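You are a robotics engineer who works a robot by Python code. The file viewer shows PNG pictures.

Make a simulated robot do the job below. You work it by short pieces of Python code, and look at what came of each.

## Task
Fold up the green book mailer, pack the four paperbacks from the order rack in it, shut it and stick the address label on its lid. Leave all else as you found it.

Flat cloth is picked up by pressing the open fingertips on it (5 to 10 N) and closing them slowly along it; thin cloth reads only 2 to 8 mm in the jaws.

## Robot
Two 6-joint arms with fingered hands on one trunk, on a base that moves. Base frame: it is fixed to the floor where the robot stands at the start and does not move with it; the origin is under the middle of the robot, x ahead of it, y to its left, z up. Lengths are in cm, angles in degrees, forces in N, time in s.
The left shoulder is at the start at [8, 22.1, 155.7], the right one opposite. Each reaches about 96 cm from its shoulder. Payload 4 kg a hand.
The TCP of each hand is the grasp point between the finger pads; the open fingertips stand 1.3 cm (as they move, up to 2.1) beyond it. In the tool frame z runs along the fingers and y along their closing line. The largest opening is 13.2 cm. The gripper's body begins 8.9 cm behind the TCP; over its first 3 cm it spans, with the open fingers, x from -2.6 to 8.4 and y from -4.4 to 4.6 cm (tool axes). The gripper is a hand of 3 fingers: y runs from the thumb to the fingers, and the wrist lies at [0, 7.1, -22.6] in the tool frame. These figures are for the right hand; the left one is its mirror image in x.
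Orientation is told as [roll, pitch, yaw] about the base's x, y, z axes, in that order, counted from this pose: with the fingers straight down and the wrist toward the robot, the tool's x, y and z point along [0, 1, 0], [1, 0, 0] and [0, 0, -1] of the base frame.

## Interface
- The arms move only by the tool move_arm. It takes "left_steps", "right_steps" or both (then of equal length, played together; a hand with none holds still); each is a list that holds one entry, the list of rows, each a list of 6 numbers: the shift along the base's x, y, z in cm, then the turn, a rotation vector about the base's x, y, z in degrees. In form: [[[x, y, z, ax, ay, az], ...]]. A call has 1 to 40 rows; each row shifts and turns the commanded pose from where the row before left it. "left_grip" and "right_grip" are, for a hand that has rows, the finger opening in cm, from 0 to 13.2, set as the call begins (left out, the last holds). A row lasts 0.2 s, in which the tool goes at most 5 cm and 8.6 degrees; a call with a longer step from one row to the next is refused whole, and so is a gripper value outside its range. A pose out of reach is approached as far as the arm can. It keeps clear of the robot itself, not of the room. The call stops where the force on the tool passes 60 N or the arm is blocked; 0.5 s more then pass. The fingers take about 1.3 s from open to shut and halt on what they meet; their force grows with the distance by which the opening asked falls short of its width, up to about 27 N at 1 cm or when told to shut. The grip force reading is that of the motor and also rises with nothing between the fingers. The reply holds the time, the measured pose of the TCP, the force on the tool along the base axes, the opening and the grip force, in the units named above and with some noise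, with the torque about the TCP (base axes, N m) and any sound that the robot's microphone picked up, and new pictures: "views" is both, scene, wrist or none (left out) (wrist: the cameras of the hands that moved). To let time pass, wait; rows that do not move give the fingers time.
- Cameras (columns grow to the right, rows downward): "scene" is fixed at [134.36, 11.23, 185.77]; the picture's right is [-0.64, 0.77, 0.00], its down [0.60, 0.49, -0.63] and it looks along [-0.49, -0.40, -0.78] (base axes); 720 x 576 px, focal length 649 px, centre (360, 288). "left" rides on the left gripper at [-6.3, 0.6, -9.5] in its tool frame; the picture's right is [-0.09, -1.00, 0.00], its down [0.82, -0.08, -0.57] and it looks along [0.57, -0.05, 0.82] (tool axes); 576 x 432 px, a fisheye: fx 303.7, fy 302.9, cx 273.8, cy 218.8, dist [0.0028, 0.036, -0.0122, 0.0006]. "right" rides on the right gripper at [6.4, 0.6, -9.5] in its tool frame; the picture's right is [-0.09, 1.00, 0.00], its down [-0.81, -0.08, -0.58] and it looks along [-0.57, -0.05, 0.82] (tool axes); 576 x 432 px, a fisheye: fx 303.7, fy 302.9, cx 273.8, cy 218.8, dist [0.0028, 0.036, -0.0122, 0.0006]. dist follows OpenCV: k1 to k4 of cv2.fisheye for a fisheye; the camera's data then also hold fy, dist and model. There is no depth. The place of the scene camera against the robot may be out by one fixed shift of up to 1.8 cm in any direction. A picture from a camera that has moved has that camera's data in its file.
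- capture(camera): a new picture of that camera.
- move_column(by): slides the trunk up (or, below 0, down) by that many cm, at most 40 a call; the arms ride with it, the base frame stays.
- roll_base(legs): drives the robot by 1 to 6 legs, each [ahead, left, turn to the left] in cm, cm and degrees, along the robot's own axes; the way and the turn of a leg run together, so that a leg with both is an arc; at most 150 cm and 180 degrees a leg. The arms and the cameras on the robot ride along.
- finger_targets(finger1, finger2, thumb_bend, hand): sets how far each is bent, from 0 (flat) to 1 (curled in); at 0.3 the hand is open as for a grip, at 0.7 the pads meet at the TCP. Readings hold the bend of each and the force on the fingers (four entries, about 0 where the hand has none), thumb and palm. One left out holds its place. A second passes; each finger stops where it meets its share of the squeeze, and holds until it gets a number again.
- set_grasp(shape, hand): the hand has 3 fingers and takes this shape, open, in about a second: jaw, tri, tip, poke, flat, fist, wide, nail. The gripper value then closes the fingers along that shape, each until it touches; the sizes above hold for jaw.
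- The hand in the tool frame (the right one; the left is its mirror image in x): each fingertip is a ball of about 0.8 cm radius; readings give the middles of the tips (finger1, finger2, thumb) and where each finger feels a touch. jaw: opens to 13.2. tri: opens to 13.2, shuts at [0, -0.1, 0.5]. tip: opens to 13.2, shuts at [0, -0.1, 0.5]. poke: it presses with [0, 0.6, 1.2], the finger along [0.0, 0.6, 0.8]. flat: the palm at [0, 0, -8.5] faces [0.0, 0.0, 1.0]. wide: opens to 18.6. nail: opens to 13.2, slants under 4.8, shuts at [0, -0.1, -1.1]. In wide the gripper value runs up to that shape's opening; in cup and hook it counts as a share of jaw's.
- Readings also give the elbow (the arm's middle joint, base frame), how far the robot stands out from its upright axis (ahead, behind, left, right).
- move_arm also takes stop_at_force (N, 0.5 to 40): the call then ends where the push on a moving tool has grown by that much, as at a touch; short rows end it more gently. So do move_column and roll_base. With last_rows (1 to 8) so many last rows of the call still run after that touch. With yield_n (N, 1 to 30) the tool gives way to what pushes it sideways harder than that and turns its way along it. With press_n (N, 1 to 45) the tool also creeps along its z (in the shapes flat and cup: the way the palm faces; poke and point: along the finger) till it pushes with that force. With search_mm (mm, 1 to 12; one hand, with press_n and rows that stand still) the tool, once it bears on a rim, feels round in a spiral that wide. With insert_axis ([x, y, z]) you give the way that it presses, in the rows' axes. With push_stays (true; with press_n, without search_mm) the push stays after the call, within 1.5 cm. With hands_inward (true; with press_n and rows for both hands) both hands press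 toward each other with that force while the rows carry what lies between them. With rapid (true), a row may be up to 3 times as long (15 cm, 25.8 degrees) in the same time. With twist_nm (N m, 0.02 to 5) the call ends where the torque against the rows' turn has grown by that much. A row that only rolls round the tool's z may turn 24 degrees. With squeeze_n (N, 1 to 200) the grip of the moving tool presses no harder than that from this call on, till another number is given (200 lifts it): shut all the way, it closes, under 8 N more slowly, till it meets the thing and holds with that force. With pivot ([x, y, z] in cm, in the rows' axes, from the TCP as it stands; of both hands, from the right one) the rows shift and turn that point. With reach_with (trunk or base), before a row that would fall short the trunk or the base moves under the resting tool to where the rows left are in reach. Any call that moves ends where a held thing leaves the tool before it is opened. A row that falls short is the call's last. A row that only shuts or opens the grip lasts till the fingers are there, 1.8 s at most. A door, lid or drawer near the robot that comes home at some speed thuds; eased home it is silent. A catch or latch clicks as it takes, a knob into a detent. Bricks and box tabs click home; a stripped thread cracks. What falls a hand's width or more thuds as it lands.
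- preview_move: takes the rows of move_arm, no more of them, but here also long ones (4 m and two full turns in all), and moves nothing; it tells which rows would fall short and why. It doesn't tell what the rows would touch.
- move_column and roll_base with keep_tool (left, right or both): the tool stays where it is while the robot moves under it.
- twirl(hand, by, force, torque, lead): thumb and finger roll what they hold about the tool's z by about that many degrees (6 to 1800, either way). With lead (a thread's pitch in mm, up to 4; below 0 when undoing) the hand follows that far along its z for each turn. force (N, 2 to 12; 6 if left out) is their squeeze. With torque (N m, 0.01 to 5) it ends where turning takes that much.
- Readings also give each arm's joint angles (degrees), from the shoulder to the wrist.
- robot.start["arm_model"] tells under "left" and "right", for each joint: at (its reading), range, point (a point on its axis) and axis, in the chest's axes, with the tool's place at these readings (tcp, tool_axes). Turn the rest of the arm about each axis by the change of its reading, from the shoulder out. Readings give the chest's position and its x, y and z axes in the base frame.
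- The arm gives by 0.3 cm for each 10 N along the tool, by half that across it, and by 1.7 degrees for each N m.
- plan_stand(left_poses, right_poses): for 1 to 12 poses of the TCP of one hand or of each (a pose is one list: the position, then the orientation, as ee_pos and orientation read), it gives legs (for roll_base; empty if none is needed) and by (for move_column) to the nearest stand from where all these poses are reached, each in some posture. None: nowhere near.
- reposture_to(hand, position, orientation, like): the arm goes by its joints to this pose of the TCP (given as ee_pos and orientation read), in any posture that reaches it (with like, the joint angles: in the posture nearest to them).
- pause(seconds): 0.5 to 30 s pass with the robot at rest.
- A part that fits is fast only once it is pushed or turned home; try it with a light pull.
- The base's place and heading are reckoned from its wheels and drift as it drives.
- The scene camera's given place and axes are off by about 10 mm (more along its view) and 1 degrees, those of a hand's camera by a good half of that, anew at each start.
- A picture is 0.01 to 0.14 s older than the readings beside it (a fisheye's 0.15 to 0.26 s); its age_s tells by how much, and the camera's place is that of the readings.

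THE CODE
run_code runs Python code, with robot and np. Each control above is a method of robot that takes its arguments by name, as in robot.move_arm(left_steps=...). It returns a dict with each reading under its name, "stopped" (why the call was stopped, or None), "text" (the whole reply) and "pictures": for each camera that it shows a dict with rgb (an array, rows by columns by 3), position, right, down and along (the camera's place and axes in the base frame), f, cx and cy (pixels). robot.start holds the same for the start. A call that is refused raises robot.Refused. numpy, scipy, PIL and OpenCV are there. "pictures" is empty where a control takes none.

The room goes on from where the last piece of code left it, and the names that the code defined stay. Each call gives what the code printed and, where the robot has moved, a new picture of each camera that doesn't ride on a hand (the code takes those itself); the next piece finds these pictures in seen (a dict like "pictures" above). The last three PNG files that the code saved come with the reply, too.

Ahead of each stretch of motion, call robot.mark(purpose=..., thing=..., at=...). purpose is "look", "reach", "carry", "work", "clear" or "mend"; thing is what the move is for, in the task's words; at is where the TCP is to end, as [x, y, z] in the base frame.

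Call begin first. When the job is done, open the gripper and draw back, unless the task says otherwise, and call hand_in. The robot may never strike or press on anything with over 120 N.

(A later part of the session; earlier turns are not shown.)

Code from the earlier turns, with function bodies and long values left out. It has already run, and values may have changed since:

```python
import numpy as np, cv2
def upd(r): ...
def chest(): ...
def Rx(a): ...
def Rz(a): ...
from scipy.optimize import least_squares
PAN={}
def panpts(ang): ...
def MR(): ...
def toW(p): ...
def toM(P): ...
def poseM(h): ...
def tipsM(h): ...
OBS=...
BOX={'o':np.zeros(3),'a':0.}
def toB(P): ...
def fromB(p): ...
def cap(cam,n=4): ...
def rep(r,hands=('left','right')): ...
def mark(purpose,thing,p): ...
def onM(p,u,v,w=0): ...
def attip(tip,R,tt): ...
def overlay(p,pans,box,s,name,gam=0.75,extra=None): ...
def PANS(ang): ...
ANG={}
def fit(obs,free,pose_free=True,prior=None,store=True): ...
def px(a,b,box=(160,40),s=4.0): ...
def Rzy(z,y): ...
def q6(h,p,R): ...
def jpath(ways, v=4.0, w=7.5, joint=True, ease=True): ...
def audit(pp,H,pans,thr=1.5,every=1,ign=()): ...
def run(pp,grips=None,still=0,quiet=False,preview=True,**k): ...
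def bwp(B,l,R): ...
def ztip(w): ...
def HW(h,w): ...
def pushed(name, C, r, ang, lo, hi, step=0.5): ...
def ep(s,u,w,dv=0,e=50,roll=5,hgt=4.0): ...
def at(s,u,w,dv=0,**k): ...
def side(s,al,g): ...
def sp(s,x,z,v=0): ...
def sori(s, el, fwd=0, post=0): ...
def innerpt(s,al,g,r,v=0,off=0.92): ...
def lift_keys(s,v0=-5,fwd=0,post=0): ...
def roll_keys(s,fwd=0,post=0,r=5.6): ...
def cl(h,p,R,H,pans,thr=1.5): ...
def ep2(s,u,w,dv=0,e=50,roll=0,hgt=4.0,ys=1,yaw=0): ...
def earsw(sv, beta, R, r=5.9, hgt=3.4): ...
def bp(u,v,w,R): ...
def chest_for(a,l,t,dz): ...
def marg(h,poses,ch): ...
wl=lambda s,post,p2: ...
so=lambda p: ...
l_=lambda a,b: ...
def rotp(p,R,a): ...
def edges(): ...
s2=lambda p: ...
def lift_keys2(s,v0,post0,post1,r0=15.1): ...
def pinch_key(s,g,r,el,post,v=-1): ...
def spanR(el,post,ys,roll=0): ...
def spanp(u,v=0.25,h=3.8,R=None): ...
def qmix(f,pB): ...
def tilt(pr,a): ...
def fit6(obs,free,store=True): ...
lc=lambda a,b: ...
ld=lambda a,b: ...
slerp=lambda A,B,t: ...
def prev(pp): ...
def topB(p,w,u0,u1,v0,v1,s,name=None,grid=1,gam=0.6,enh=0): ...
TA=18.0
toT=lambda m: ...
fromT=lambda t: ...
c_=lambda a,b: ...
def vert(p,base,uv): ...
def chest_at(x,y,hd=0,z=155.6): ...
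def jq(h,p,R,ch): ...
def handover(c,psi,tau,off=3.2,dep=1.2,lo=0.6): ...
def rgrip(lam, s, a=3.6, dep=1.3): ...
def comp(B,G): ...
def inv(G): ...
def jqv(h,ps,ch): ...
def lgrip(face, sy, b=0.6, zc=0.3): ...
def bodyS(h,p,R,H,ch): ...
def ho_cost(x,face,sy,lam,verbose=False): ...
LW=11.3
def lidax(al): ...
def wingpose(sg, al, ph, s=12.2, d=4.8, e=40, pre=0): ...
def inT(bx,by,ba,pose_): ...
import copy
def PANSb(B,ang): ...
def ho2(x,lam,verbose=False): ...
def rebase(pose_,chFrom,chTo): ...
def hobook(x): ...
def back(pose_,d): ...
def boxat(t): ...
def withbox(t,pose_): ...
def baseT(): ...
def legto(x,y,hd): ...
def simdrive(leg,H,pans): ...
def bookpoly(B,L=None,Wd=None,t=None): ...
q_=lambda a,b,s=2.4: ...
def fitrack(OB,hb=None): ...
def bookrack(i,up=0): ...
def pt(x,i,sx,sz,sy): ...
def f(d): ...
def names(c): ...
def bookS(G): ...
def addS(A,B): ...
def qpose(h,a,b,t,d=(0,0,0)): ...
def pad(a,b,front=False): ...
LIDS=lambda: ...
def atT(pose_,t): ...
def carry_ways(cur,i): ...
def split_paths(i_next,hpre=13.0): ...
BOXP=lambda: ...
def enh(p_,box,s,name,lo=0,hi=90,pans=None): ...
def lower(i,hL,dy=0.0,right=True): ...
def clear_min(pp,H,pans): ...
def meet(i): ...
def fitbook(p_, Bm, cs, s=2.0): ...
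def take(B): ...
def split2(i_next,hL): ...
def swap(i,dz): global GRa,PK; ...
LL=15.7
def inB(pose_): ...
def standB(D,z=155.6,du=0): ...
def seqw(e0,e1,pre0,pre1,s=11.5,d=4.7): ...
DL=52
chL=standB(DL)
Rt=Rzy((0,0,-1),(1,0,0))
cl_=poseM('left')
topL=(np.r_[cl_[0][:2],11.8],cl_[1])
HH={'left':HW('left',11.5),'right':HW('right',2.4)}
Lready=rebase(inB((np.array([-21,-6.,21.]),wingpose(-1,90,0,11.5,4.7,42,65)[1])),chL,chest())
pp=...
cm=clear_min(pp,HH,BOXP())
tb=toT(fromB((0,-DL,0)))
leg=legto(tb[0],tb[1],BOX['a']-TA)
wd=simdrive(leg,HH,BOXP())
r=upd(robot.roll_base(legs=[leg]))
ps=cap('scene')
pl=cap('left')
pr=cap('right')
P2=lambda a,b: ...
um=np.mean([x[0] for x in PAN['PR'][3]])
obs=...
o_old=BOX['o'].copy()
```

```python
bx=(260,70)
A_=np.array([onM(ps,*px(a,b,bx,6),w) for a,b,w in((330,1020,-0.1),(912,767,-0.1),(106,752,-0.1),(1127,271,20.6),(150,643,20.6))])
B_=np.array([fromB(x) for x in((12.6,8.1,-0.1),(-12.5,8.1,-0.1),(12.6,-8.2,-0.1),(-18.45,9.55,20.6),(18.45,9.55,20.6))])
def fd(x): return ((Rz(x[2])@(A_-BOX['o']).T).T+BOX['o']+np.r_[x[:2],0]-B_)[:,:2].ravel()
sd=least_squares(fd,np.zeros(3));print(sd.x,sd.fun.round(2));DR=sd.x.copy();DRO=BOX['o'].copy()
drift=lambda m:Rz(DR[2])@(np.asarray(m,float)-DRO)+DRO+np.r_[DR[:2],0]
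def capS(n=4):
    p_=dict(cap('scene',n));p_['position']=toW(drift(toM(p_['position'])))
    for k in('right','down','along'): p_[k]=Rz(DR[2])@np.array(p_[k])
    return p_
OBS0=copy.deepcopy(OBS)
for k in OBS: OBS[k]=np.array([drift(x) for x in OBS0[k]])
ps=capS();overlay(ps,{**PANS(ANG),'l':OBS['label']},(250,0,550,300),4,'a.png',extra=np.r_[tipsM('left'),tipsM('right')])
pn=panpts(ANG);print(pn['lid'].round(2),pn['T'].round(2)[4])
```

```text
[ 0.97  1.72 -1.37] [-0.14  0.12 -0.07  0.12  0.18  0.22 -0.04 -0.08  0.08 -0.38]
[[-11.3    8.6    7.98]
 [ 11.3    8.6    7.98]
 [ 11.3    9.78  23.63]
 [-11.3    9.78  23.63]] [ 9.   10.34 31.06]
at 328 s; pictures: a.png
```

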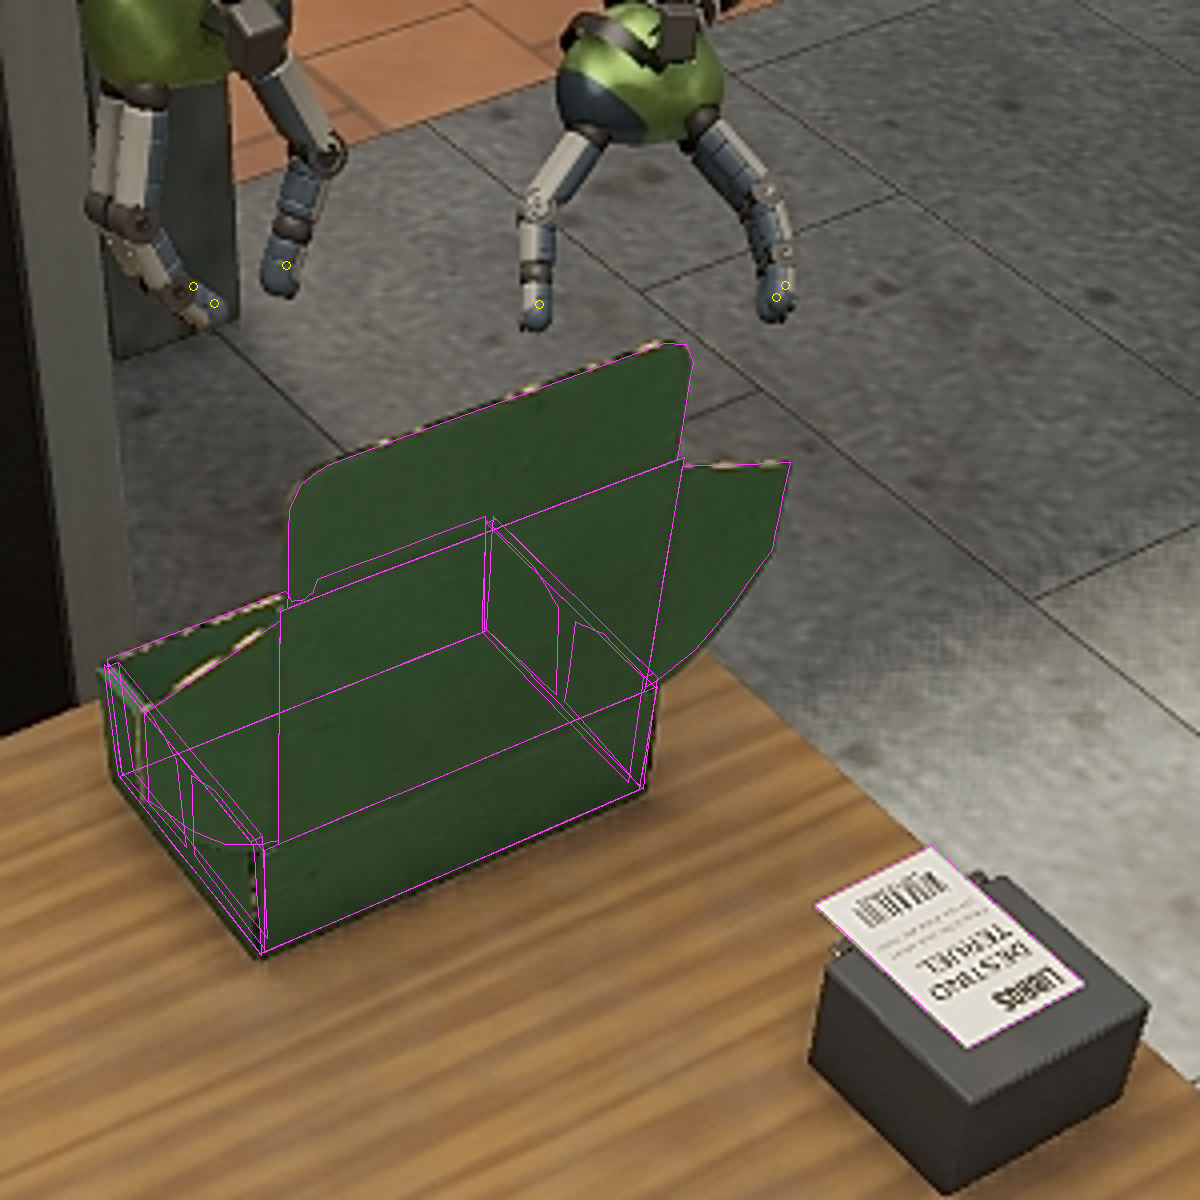

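```python
HG=np.array([0,8.6,7.98]);AL0=94.3
def thumb_on(sg,al,s,d,nn,w,e=42,pre=48):
    a,n=lidax(al);R=wingpose(sg,al,0,s,d,e,pre)[1];tip=HG+np.array([sg*(LW+d),0,0])+s*a+nn*n
    return inB(attip(tip,R,(0,-w/2-0.85,ztip(w)-0.1)))
def tuckpt(al,th,r,off):
    a,n=lidax(al);t_=np.radians(th);return HG+LL*a+r*(np.cos(t_)*a+np.sin(t_)*n)+off*(np.sin(t_)*a-np.cos(t_)*n)
Rt5=Rx(5)@Rt
def tuckpose(al,th,r,off,u=4.0): return inB(attip(tuckpt(al,th,r,off)+np.array([u,0,0]),Rt5,(-1.2,0.8,0.5)))
wL=[thumb_on(-1,AL0,11.5,8.6,4.5,4.5,pre=56),thumb_on(-1,AL0,11.2,5.5,1.9,4.5,pre=50),thumb_on(-1,AL0,11,1.4,1.15,4.5)]
wR=[tuckpose(AL0,0,10.3,-1.5,5.5),tuckpose(AL0,0,9.3,1.7,4.5),tuckpose(AL0,0,5.9,1.5)]
pp=jpath({'left':wL,'right':wR},v=[2.6,1.8,1.4],w=5);print(len(pp['left']))
HH={'left':lambda f:HW('left',round(max(4.5,11.3-14*f),1)),'right':HW('right',0.4)}
audit(pp,HH,BOXP(),1.5);print(prev(pp))
print([toB(x[0]).round(1).tolist() for x in pp['left']])
```

```text
12
left 12 rows ok True qmin [  11.  -11.   80.   60. -109.   33.] qmax [  25.   16.  114.   61. -104.   37.]
right 12 rows ok True qmin [ -12.   20.   83.   38. -111.  113.] qmax [  -9.   36.  117.   40. -100.  118.]
  6  R{'T': 1.5}
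  7  L{'wL': 1.0}
  8  L{'wL': 0.9}
  9  L{'wL': 0.6} R{'T': 1.3}
  10  L{'lid': 1.3, 'wL': 0.3} R{'T': 0.7}
  11  L{'lid': 0.9, 'wL': 0.3} R{'T': 0.2}
every row is in reach
[[-21.8, -4.6, 20.7], [-22.5, -2.2, 20.4], [-23.0, 0.3, 20.2], [-23.3, 2.9, 20.2], [-23.0, 5.4, 20.2], [-22.2, 7.3, 19.9], [-21.0, 8.6, 19.7], [-19.4, 9.2, 19.5], [-18.0, 9.4, 19.4], [-16.7, 9.7, 19.3], [-15.7, 10.0, 19.3], [-15.3, 10.1, 19.3]]
at 328 s; pictures: scene
```

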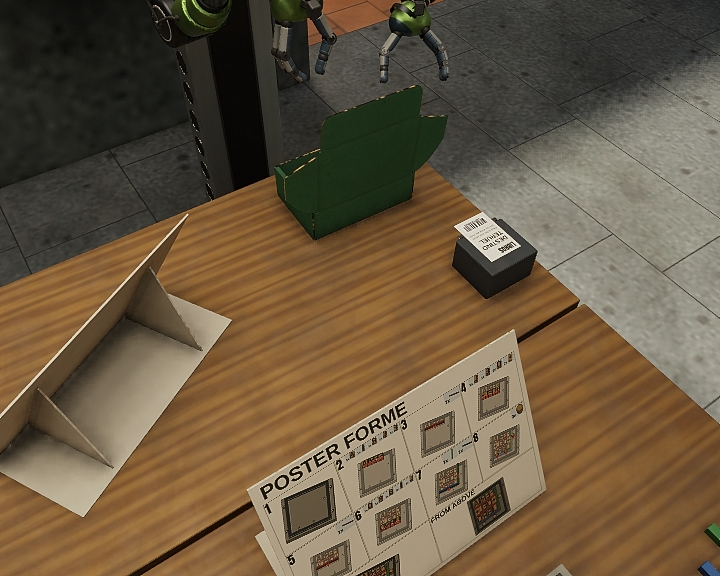

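```python
mark('reach','mailer',pp['right'][-1][0])
r=run(pp,grips={'left':4.5,'right':0.3},squeeze_n=200)
ps=capS();pl=cap('left');pr=cap('right')
K=lambda *ks:{k:v for k,v in PANS(ANG).items() if k in ks}
overlay(pl,K('lid','wL','T','PL'),(0,0,576,432),1.8,'l.png');overlay(pr,K('lid','wL','wR','T'),(0,0,576,432),1.8,'r.png')
overlay(ps,{},(250,20,500,250),4.5,'a.png',extra=np.r_[tipsM('left'),tipsM('right')])
for h in('left','right'): print([toB(x).round(2).tolist() for x in tipsM(h)])
```

```text
t 331.1 stopped: None
  left M [-27.28  -1.2   19.33] F [-0.69 -0.24  0.6 ] w 4.43 gf 0.0 ff [0.0, 0.0, 0.2, 0.0, 0.2, 0.0] tips [[-29.52, 1.32, 19.61], [-30.11, -0.21, 17.93], [-24.33, -2.39, 19.25]]
  right M [-10.16   6.25  30.15] F [-0.34  0.49  0.2 ] w 0.49 gf 0.1 ff [0.1, 0.1, 0.0, 0.1, 0.1, 0.1] tips [[-9.52, 7.69, 29.81], [-8.93, 5.35, 29.58], [-11.3, 6.01, 29.76]]
[[-16.88, 13.08, 19.58], [-17.84, 11.76, 17.9], [-12.82, 8.16, 19.22]]
[[4.09, 14.07, 29.78], [4.06, 11.66, 29.55], [1.94, 12.91, 29.73]]
at 331 s; pictures: scene, l.png, r.png, a.png
```

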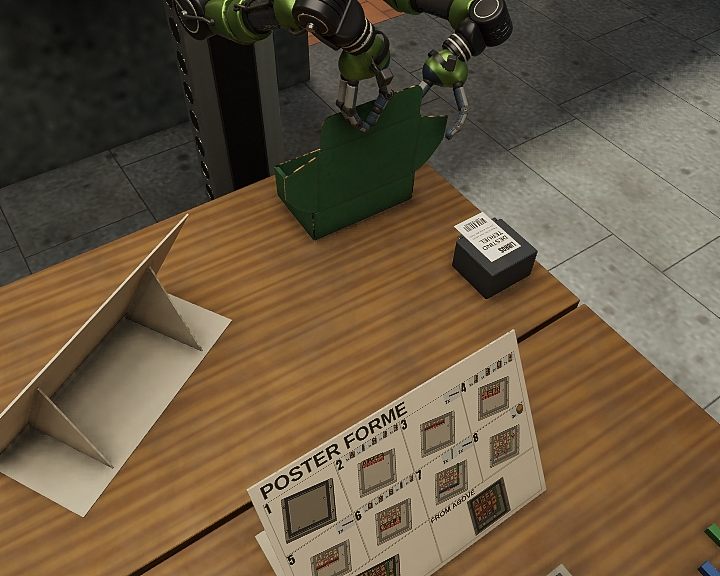

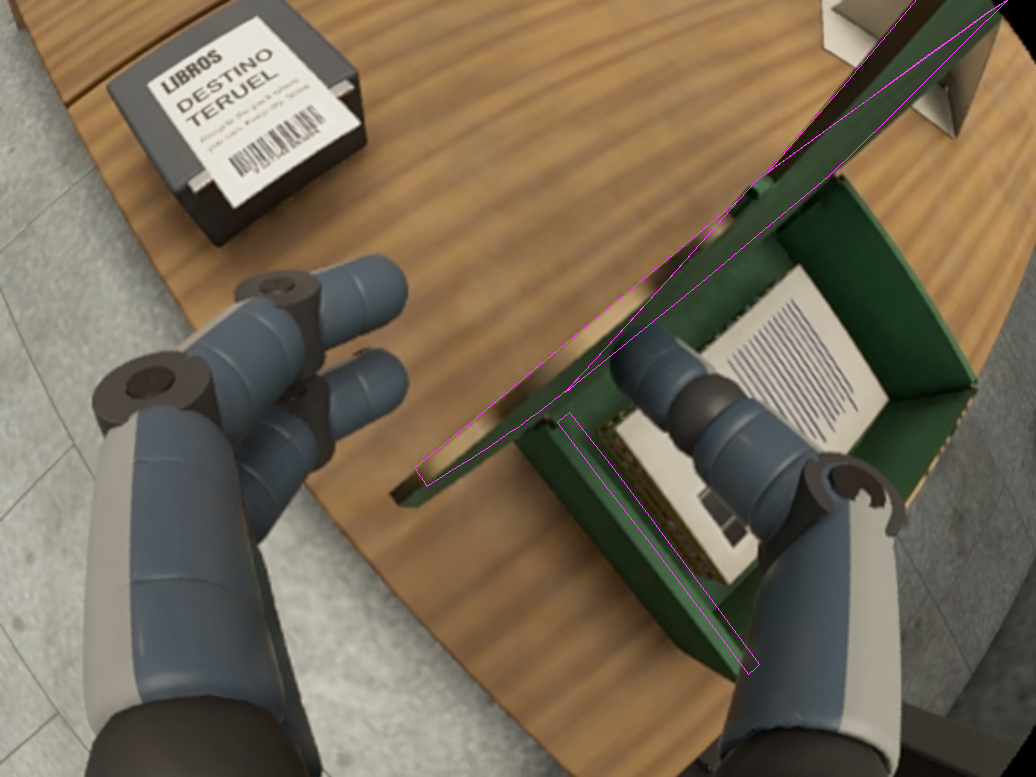

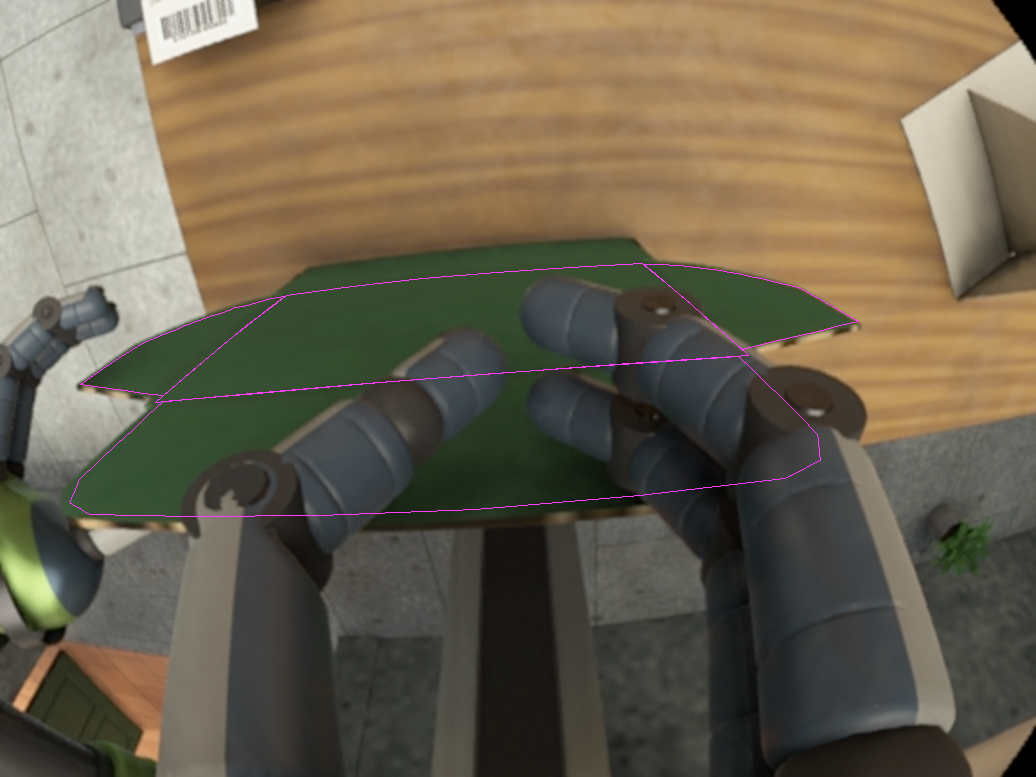

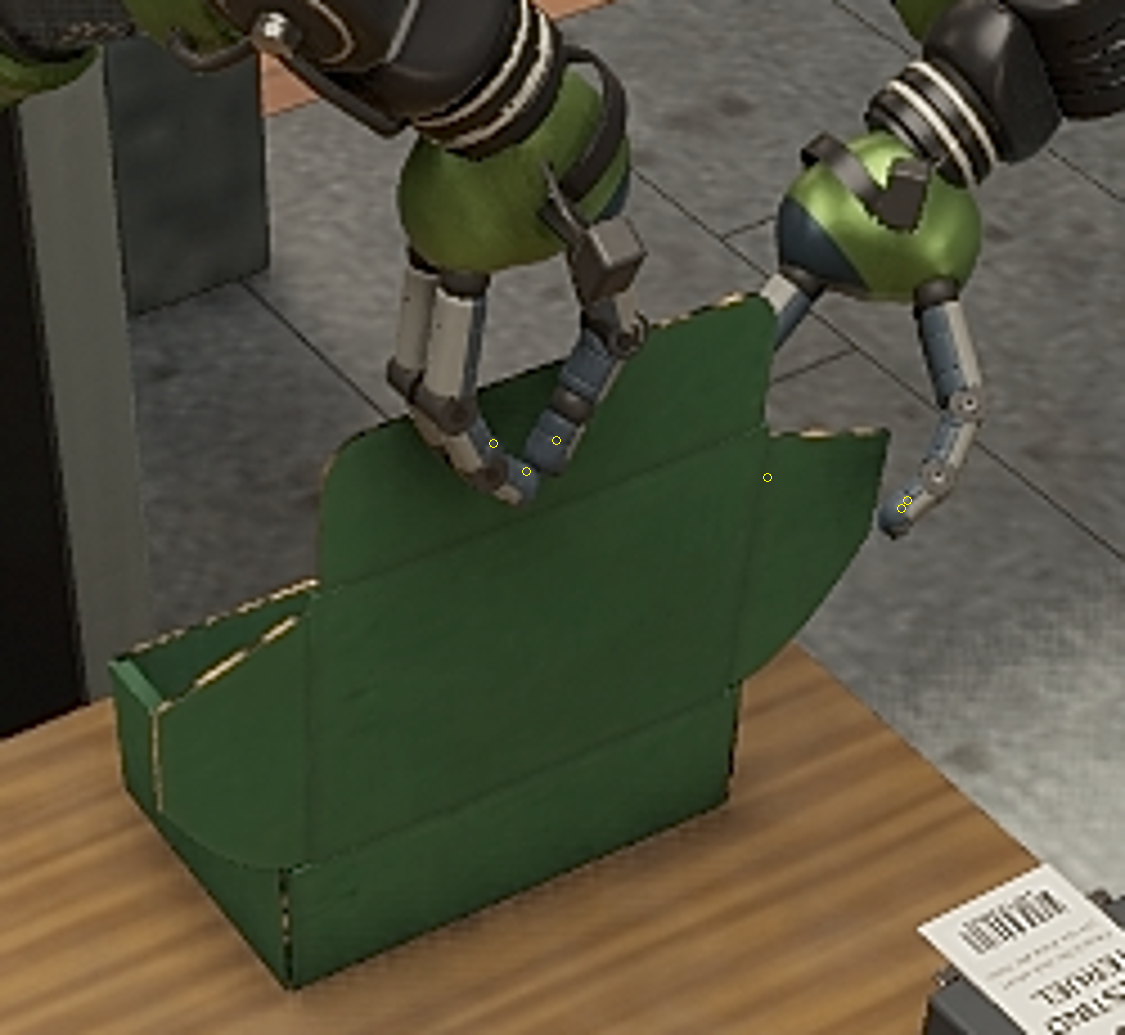

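```python
LP0=pl
ths=[4,12,21,30,39,48,57,66,75,84,92,97,100]
pp={'right':[tuckpose(AL0-0.7,t,5.9,0.95) for t in ths]}
print(prev(pp))
mark('work','mailer',pp['right'][-1][0])
r=run(pp,still=3)
ps=capS();pl=cap('left');pr=cap('right')
A2={**ANG,'T':100}
KK=lambda A,*ks:{k:v for k,v in PANS(A).items() if k in ks}
overlay(pl,KK(A2,'lid','wL','T','PL'),(0,0,576,432),1.8,'l.png');overlay(pr,KK(A2,'lid','wL','wR','T'),(0,0,576,432),1.8,'r.png')
overlay(ps,KK(A2,'lid','wL','wR','T'),(250,20,500,250),4.5,'a.png')
```

```text
every row is in reach
t 334.4 stopped: None
  left M [-27.27  -1.4   19.3 ] F [-1.03 -3.77 -2.  ] w 4.44 gf 0.1 ff [0.0, 0.6, 0.0, 0.0, 4.7, 0.1] tips [[-29.5, 1.13, 19.58], [-30.23, -0.51, 17.96], [-24.33, -2.61, 19.22]]
  right M [-8.03 -1.47 25.08] F [ 4.24  1.61 13.5 ] w 0.51 gf 0.1 ff [0.0, 13.4, 0.0, 0.1, 0.0, 0.0] tips [[-7.4, -0.03, 24.73], [-6.85, -2.26, 24.57], [-9.16, -1.73, 24.67]]
  > left_touch: [-, [1.59, 2.51, 0.45], [-0.49, -3.08, 1.08]]
  > right_touch: [-, [-1.58, 0.78, 1.18], -]
at 334 s; pictures: scene, l.png, r.png, a.png
```

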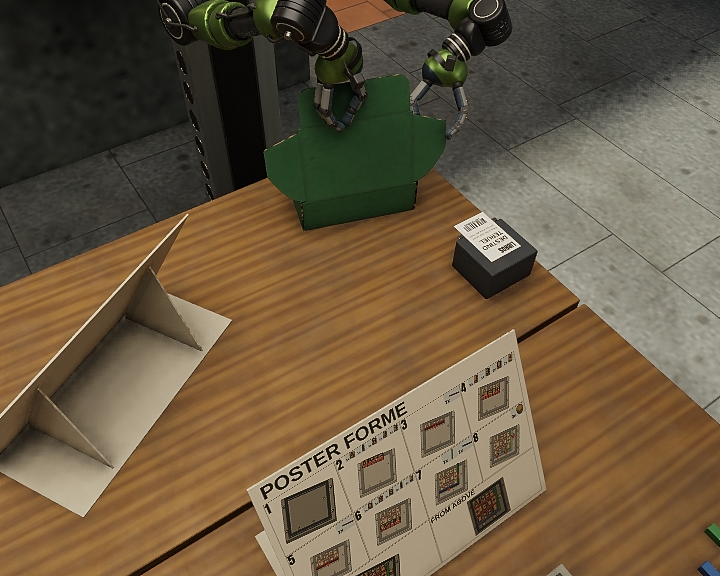

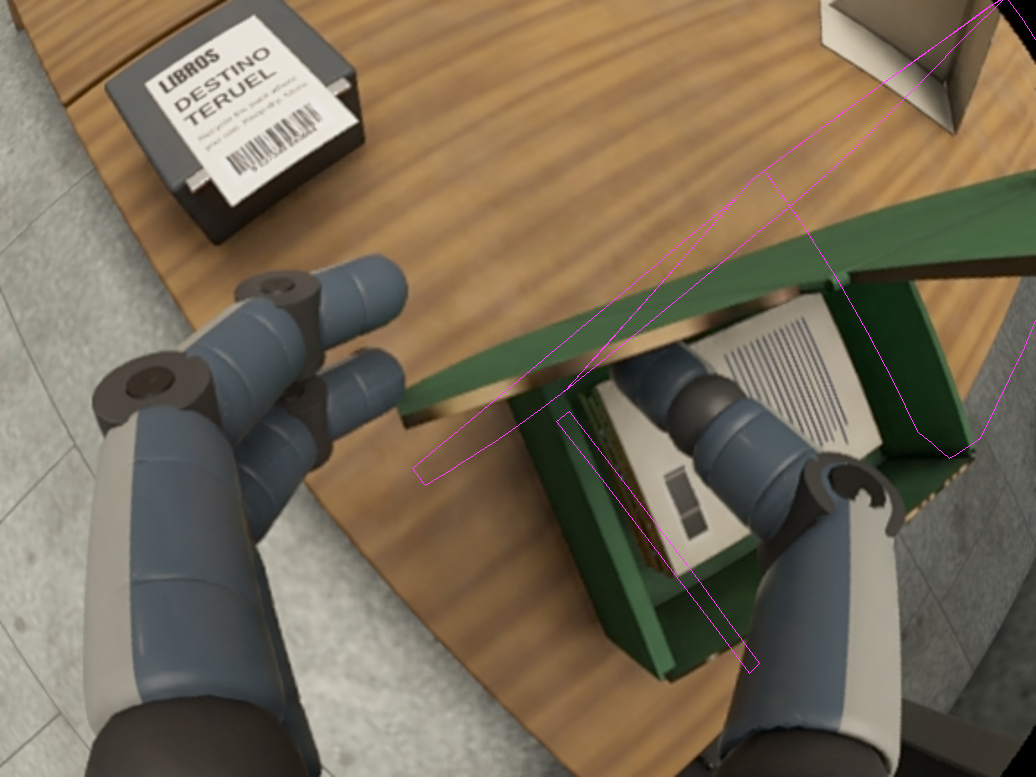

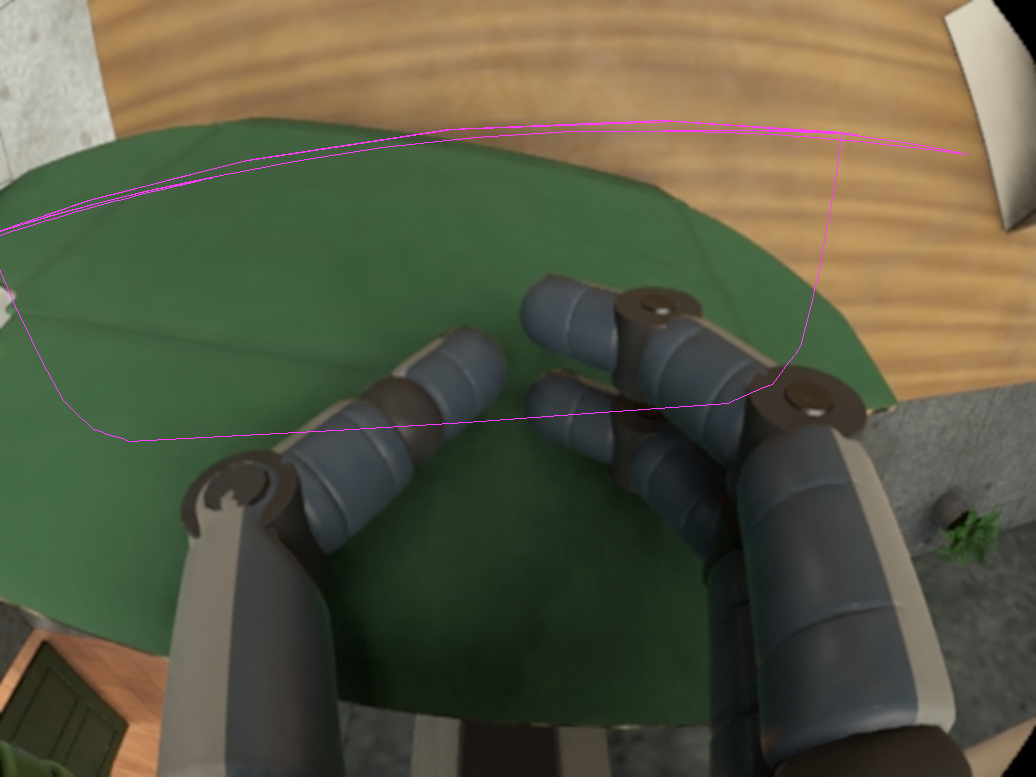

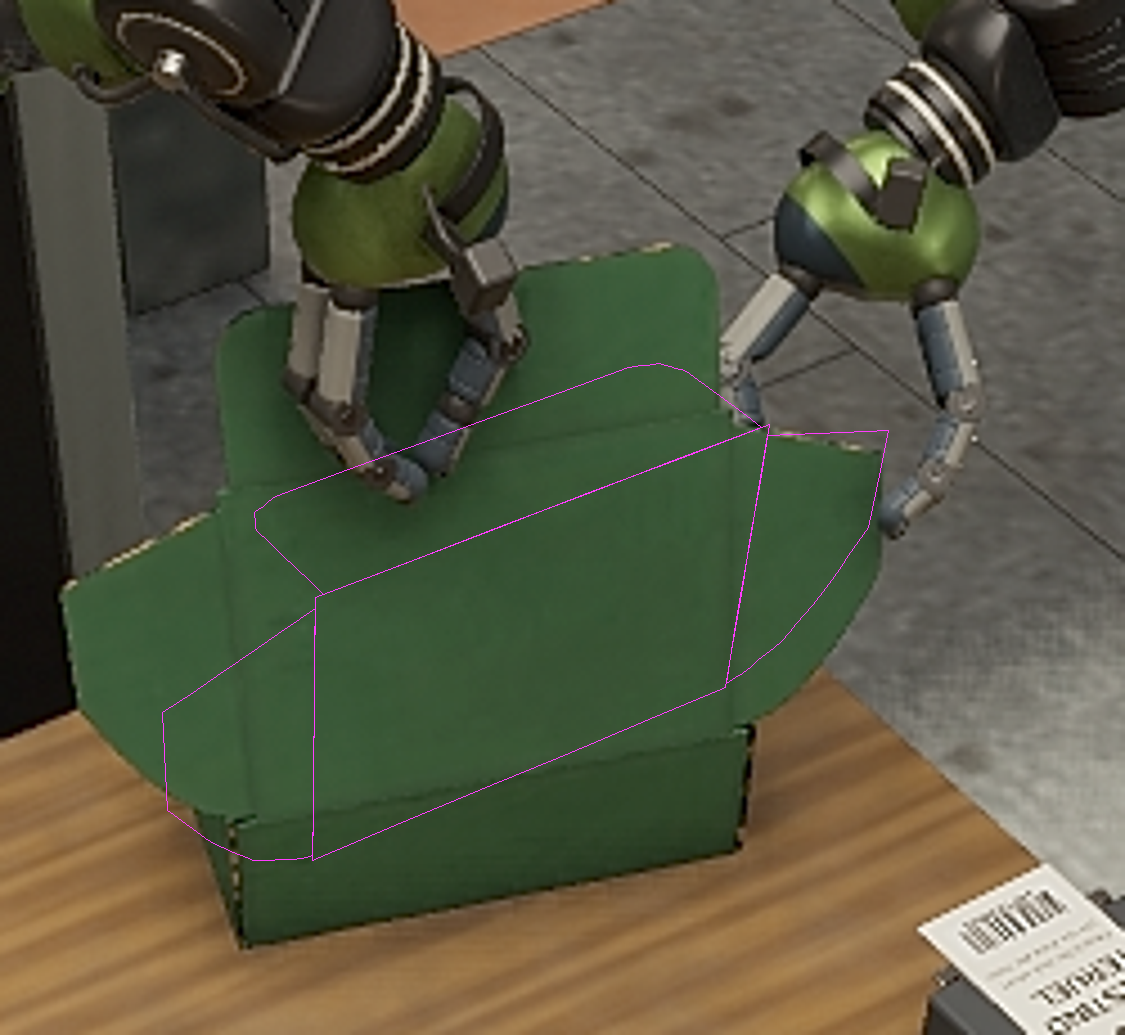

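```python
bx=(250,20);S_=lambda a,b:px(a,b,bx,4.5);P18=lambda a,b:px(a,b,(0,0),1.8)
obs=[(ps,'base',(12.6,8.1),S_(243,947)),(ps,'base',(-12.5,8.1),S_(741,849)),(ps,'wR',(18.4,28.6),S_(64,590)),(ps,'wL',(-18.4,28.6),S_(882,453)),
(ps,'wR',(11.3,31.1),S_(218,513)),(ps,'wR',(18.4,22.9),S_(79,710)),(ps,'T',(9.0,39.15),S_(258,309)),(ps,'T',(-9.0,39.15),S_(672,243)),(ps,'lid',(-11.3,31.7),S_(722,409)),
(pr,'wR',(18.4,28.6),P18(898,406)),(pl,'wL',(-18.4,28.6),P18(405,420)),(pl,'PL',(-um,-7.8),P18(666,672))]
fit(obs,['lid','T']);print(BOX,toT(BOX['o']),BOX['a']-TA,ANG)
overlay(ps,PANS(ANG),(250,20,500,250),4.5,'a.png');overlay(pl,K('lid','wL','T','PL','PR','F'),(0,0,576,432),1.8,'l.png')
for h in('left','right'): print([toB(x).round(2).tolist() for x in tipsM(h)])
```

```text
box [-11.06  -7.12  -1.14] {'lid': (20.7, 1.2), 'T': (0.5, 3.8)} res [0.9 0.3 0.8 0.6 2.  1.7 0.4 0.3 1.4 2.  4.4 4.1]
{'o': array([-11.06,  -7.12,   0.03]), 'a': -1.144134829535821} [22.55 16.52  0.03] -19.144134829535822 {'B': 85.71131257065765, 'lid': 20.66041221107454, 'F': 87, 'wR': 0, 'eFR': 90, 'eBR': 90, 'eBL': 90, 'eFL': 90, 'SL': 89, 'PL': 88, 'IL': 92, 'SR': 89, 'PR': 90, 'IR': 90, 'wL': 0, 'T': 0.48237274341165814}
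[[-18.6, 7.88, 19.55], [-19.3, 6.22, 17.93], [-13.36, 4.25, 19.19]]
[[3.52, 7.17, 24.7], [4.12, 4.95, 24.54], [1.79, 5.43, 24.64]]
at 334 s; pictures: a.png, l.png
```

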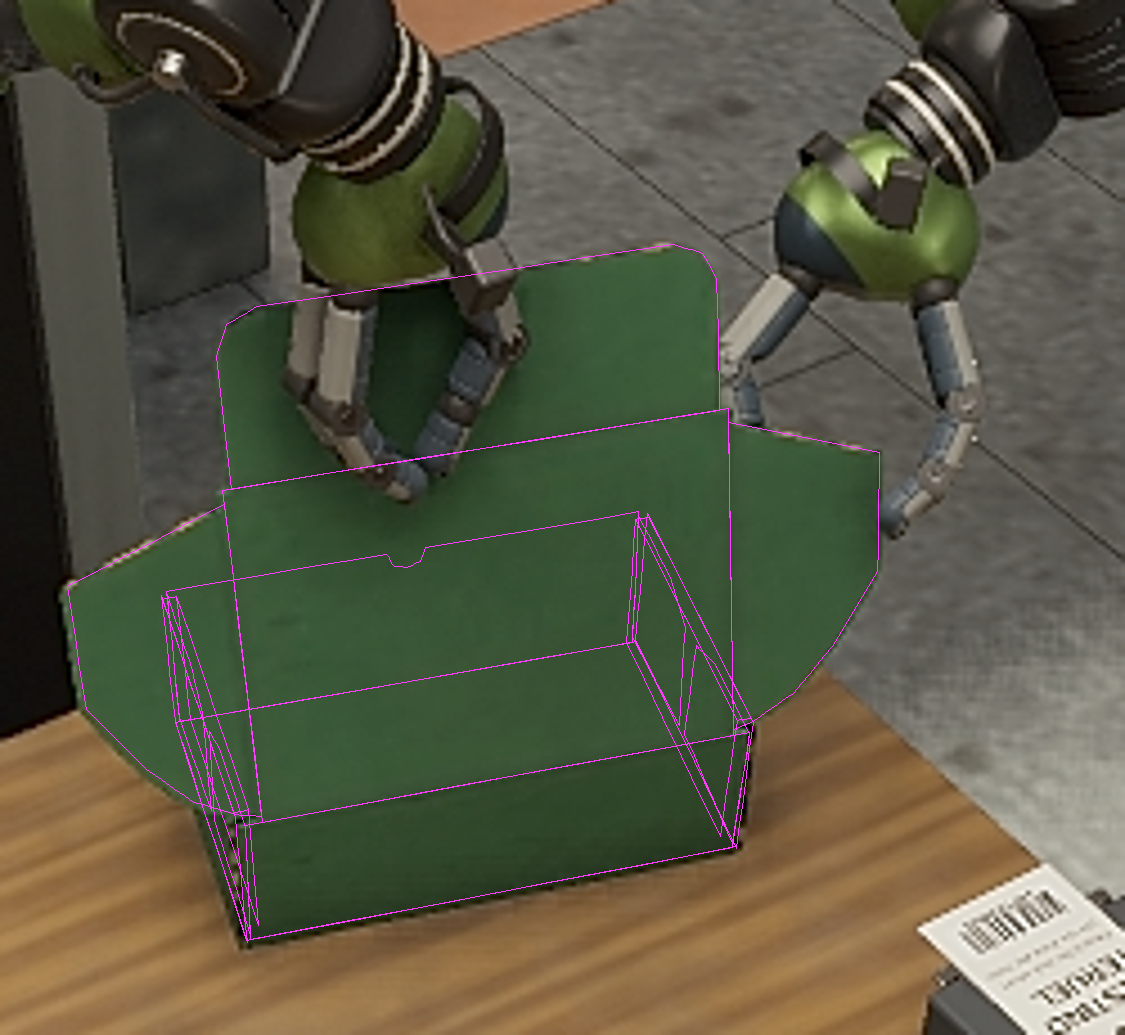

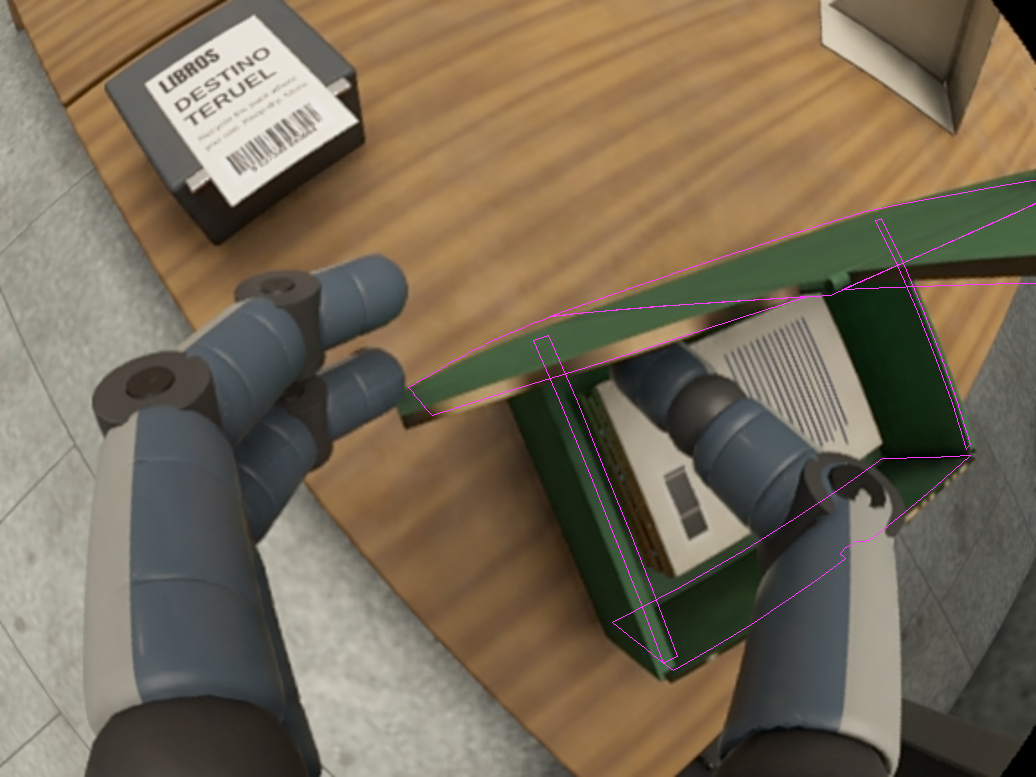

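```python
def tpinch(al,th,r,pitch,u=0.0):   # tips' midpoint on the tuck; pitch = hand below the horizontal, pointing +v
    p_=np.radians(pitch);R=Rzy((0,np.cos(p_),-np.sin(p_)),(0,np.sin(p_),np.cos(p_)))
    return inB(attip(tuckpt(al,th,r,0)+np.array([u,0,0]),R,(0,0,0.5)))
Rb=Rz(BOX['a']);cl_,cr_=poseM('left'),poseM('right')
hov=tpinch(92,0,12.6,48)
wR=[(cr_[0]+Rb@np.array([0,2.2,1.6]),cr_[1]),(cr_[0]+Rb@np.array([0,5.6,6.0]),cr_[1]),(qpose('right',cr_,hov,0.35)[0]*0+fromB((2.5,11.5,34.6)),qpose('right',cr_,hov,0.22)[1]),hov]
ppr=jpath({'right':wR},v=[1.6,2.6,2.6,2.6],w=8)['right']
ppl=jpath({'left':[(cl_[0]+Rb@np.array([-3,0,0]),cl_[1]),(cl_[0]+Rb@np.array([-9,-1.0,0.5]),Rz(8)@cl_[1])]},v=2.0,w=4)['left']
print(len(ppl),len(ppr));ppl,ppr=pad(ppl,ppr);pp={'left':ppl,'right':ppr}
A3={**ANG,'lid':2.0}
audit(pp,{'left':HW('left',4.5),'right':HW('right',4.5)},lambda f:KK({**ANG,'lid':float(np.interp(f,[0,0.2],[18,2]))},'lid','wL','wR','T'),1.5);print(prev(pp))
for x in[tpinch(92,0,4.8,48),tpinch(92,50,4.8,28),tpinch(92,100,4.8,8)]: print(q6('right',*x).round())
```

```text
6 16
left 16 rows ok True qmin [  12.   18.   77.   60. -108.   31.] qmax [  20.   19.   79.   60. -107.   33.]
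right 16 rows ok True qmin [ -28.   21.   91.   -2. -130.   43.] qmax [ -11.   32.  103.   39. -100.  115.]
  0  L{'wL': 0.5} R{'lid': 0.9, 'T': 0.2}
  1  R{'lid': 1.4, 'T': -0.5}
  2  R{'T': -0.6}
  3  R{'T': -0.8}
  4  R{'T': 0.0}
  5  R{'T': 0.6}
  6  R{'T': 1.3}
right hand would fall short: row 9, 10, 11, 12, 13, 14, 15, 16 (row 9: joint 5 at its end (1 is at the shoulder); short by 0.6 cm and 6.0 degrees; no clear posture reaches the last pose from here; it does with the base -21.2 cm ahead and 21.2 to the left; it does with the tool turned by [27.0, 0.0, 14.0] degrees about the base axes; with reach_with the robot looks for a place from which the rows are in reach)
[ -28.   22.   98.   -2. -119.   44.]
[ -38.    9.  106.  -18. -101.   49.]
[-45.   1.  97. -37. -78.  63.]
at 334 s; pictures: scene
```

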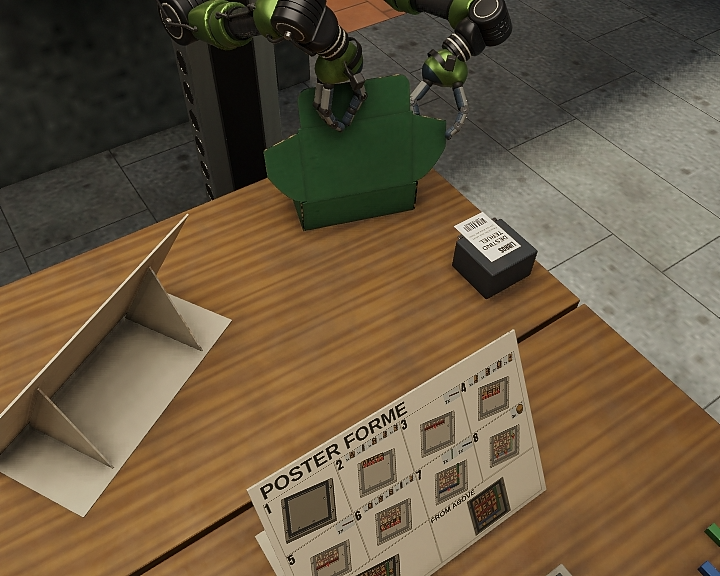

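```python
def pitchR(pitch):
    p_=np.radians(pitch);return Rzy((0,np.cos(p_),-np.sin(p_)),(0,np.sin(p_),np.cos(p_)))
WO=6.0
hov=inB(attip(np.array([1.0,7.6,33.2]),pitchR(33),(0,WO/2+0.8,0.85)));print(toB(hov[0]),q6('right',*hov).round())
m0=(fromB((3.5,10.8,34.0)),Rz(0)@Rb@Rx(14)@Rb.T@cr_[1]);print(q6('right',*m0).round())
m1=qpose('right',m0,hov,0.5);print(toB(m1[0]));m1=(fromB((2.5,5.0,33.6)),m1[1]);print(q6('right',*m1).round())
wR=[(cr_[0]+Rb@np.array([0,2.6,1.8]),cr_[1]),(cr_[0]+Rb@np.array([0,6.2,6.0]),cr_[1]),m0,m1,hov]
ppr=jpath({'right':wR},v=[1.6,2.6,2.4,2.6,2.2],w=8)['right']
ppl=jpath({'left':[(cl_[0]+Rb@np.array([-3,0,0]),cl_[1]),(cl_[0]+Rb@np.array([-9,-1.0,0.5]),Rz(8)@cl_[1])]},v=2.0,w=4)['left']
print(len(ppl),len(ppr));ppl,ppr=pad(ppl,ppr);pp={'left':ppl,'right':ppr}
audit(pp,{'left':HW('left',4.5),'right':HW('right',WO)},lambda f:KK({**ANG,'lid':float(np.interp(f,[0,0.2],[18,2]))},'lid','wL','wR','T'),1.5);print(prev(pp))
```

```text
[ 1.    4.82 30.48] [ -36.   12.  111.  -14. -111.   46.]
[ -13.   25.  104.   31. -102.  111.]
[ 2.63  8.99 31.25]
[ -28.   17.  115.    7. -112.   82.]
6 18
left 18 rows ok True qmin [  12.   18.   77.   60. -108.   31.] qmax [  20.   19.   79.   60. -107.   33.]
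right 18 rows ok True qmin [ -36.   12.   91.  -14. -112.   46.] qmax [ -11.   31.  115.   39. -100.  114.]
  0  L{'wL': 0.5} R{'lid': 0.7, 'T': -0.0}
  1  R{'lid': 1.3, 'T': -0.2}
  2  R{'T': -0.4}
  3  R{'T': -0.3}
  4  R{'T': 0.4}
  5  R{'T': 0.7}
  6  R{'T': 0.8}
  7  R{'T': 1.1}
every row is in reach
at 334 s; pictures: scene
```

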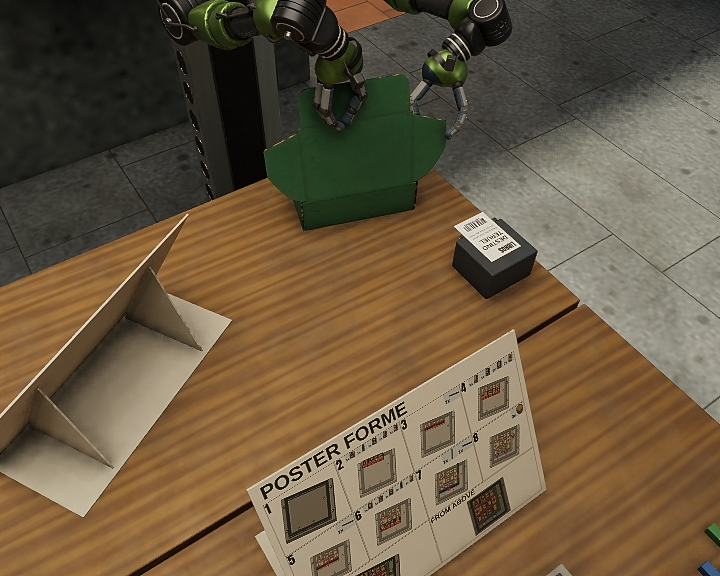

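```python
mark('mend','mailer',hov[0])
r=run(pp,grips={'right':WO},still=2)
ps=capS();pl=cap('left');pr=cap('right')
ANG['lid']=3
overlay(pl,K('lid','wL','wR','T','PL','PR'),(0,0,576,432),1.8,'l.png');overlay(pr,K('lid','wL','wR','T'),(0,0,576,432),1.8,'r.png')
overlay(ps,K('lid','wL','wR','T','B'),(250,20,500,250),4.5,'a.png')
```

```text
t 339.3 stopped: None
  left M [-36.44  -2.1   19.85] F [-0.2   0.47  0.9 ] w 4.55 gf 0.1 ff [0.1, 0.1, 0.0, 0.1, 0.1, 0.1] tips [[-39.01, 0.08, 20.11], [-39.48, -1.65, 18.49], [-33.35, -2.87, 19.79]]
  right M [-9.96 -2.45 29.99] F [0.23 0.89 0.  ] w 5.97 gf 0.2 ff [0.1, 0.0, 0.0, 0.1, 1.0, 0.0] tips [[-11.1, 0.1, 32.92], [-8.61, 0.06, 32.91], [-10.06, -4.2, 26.48]]
  > right_touch: [-, -, [-0.04, -6.68, -5.19]]
at 339 s; pictures: scene, l.png, r.png, a.png
```

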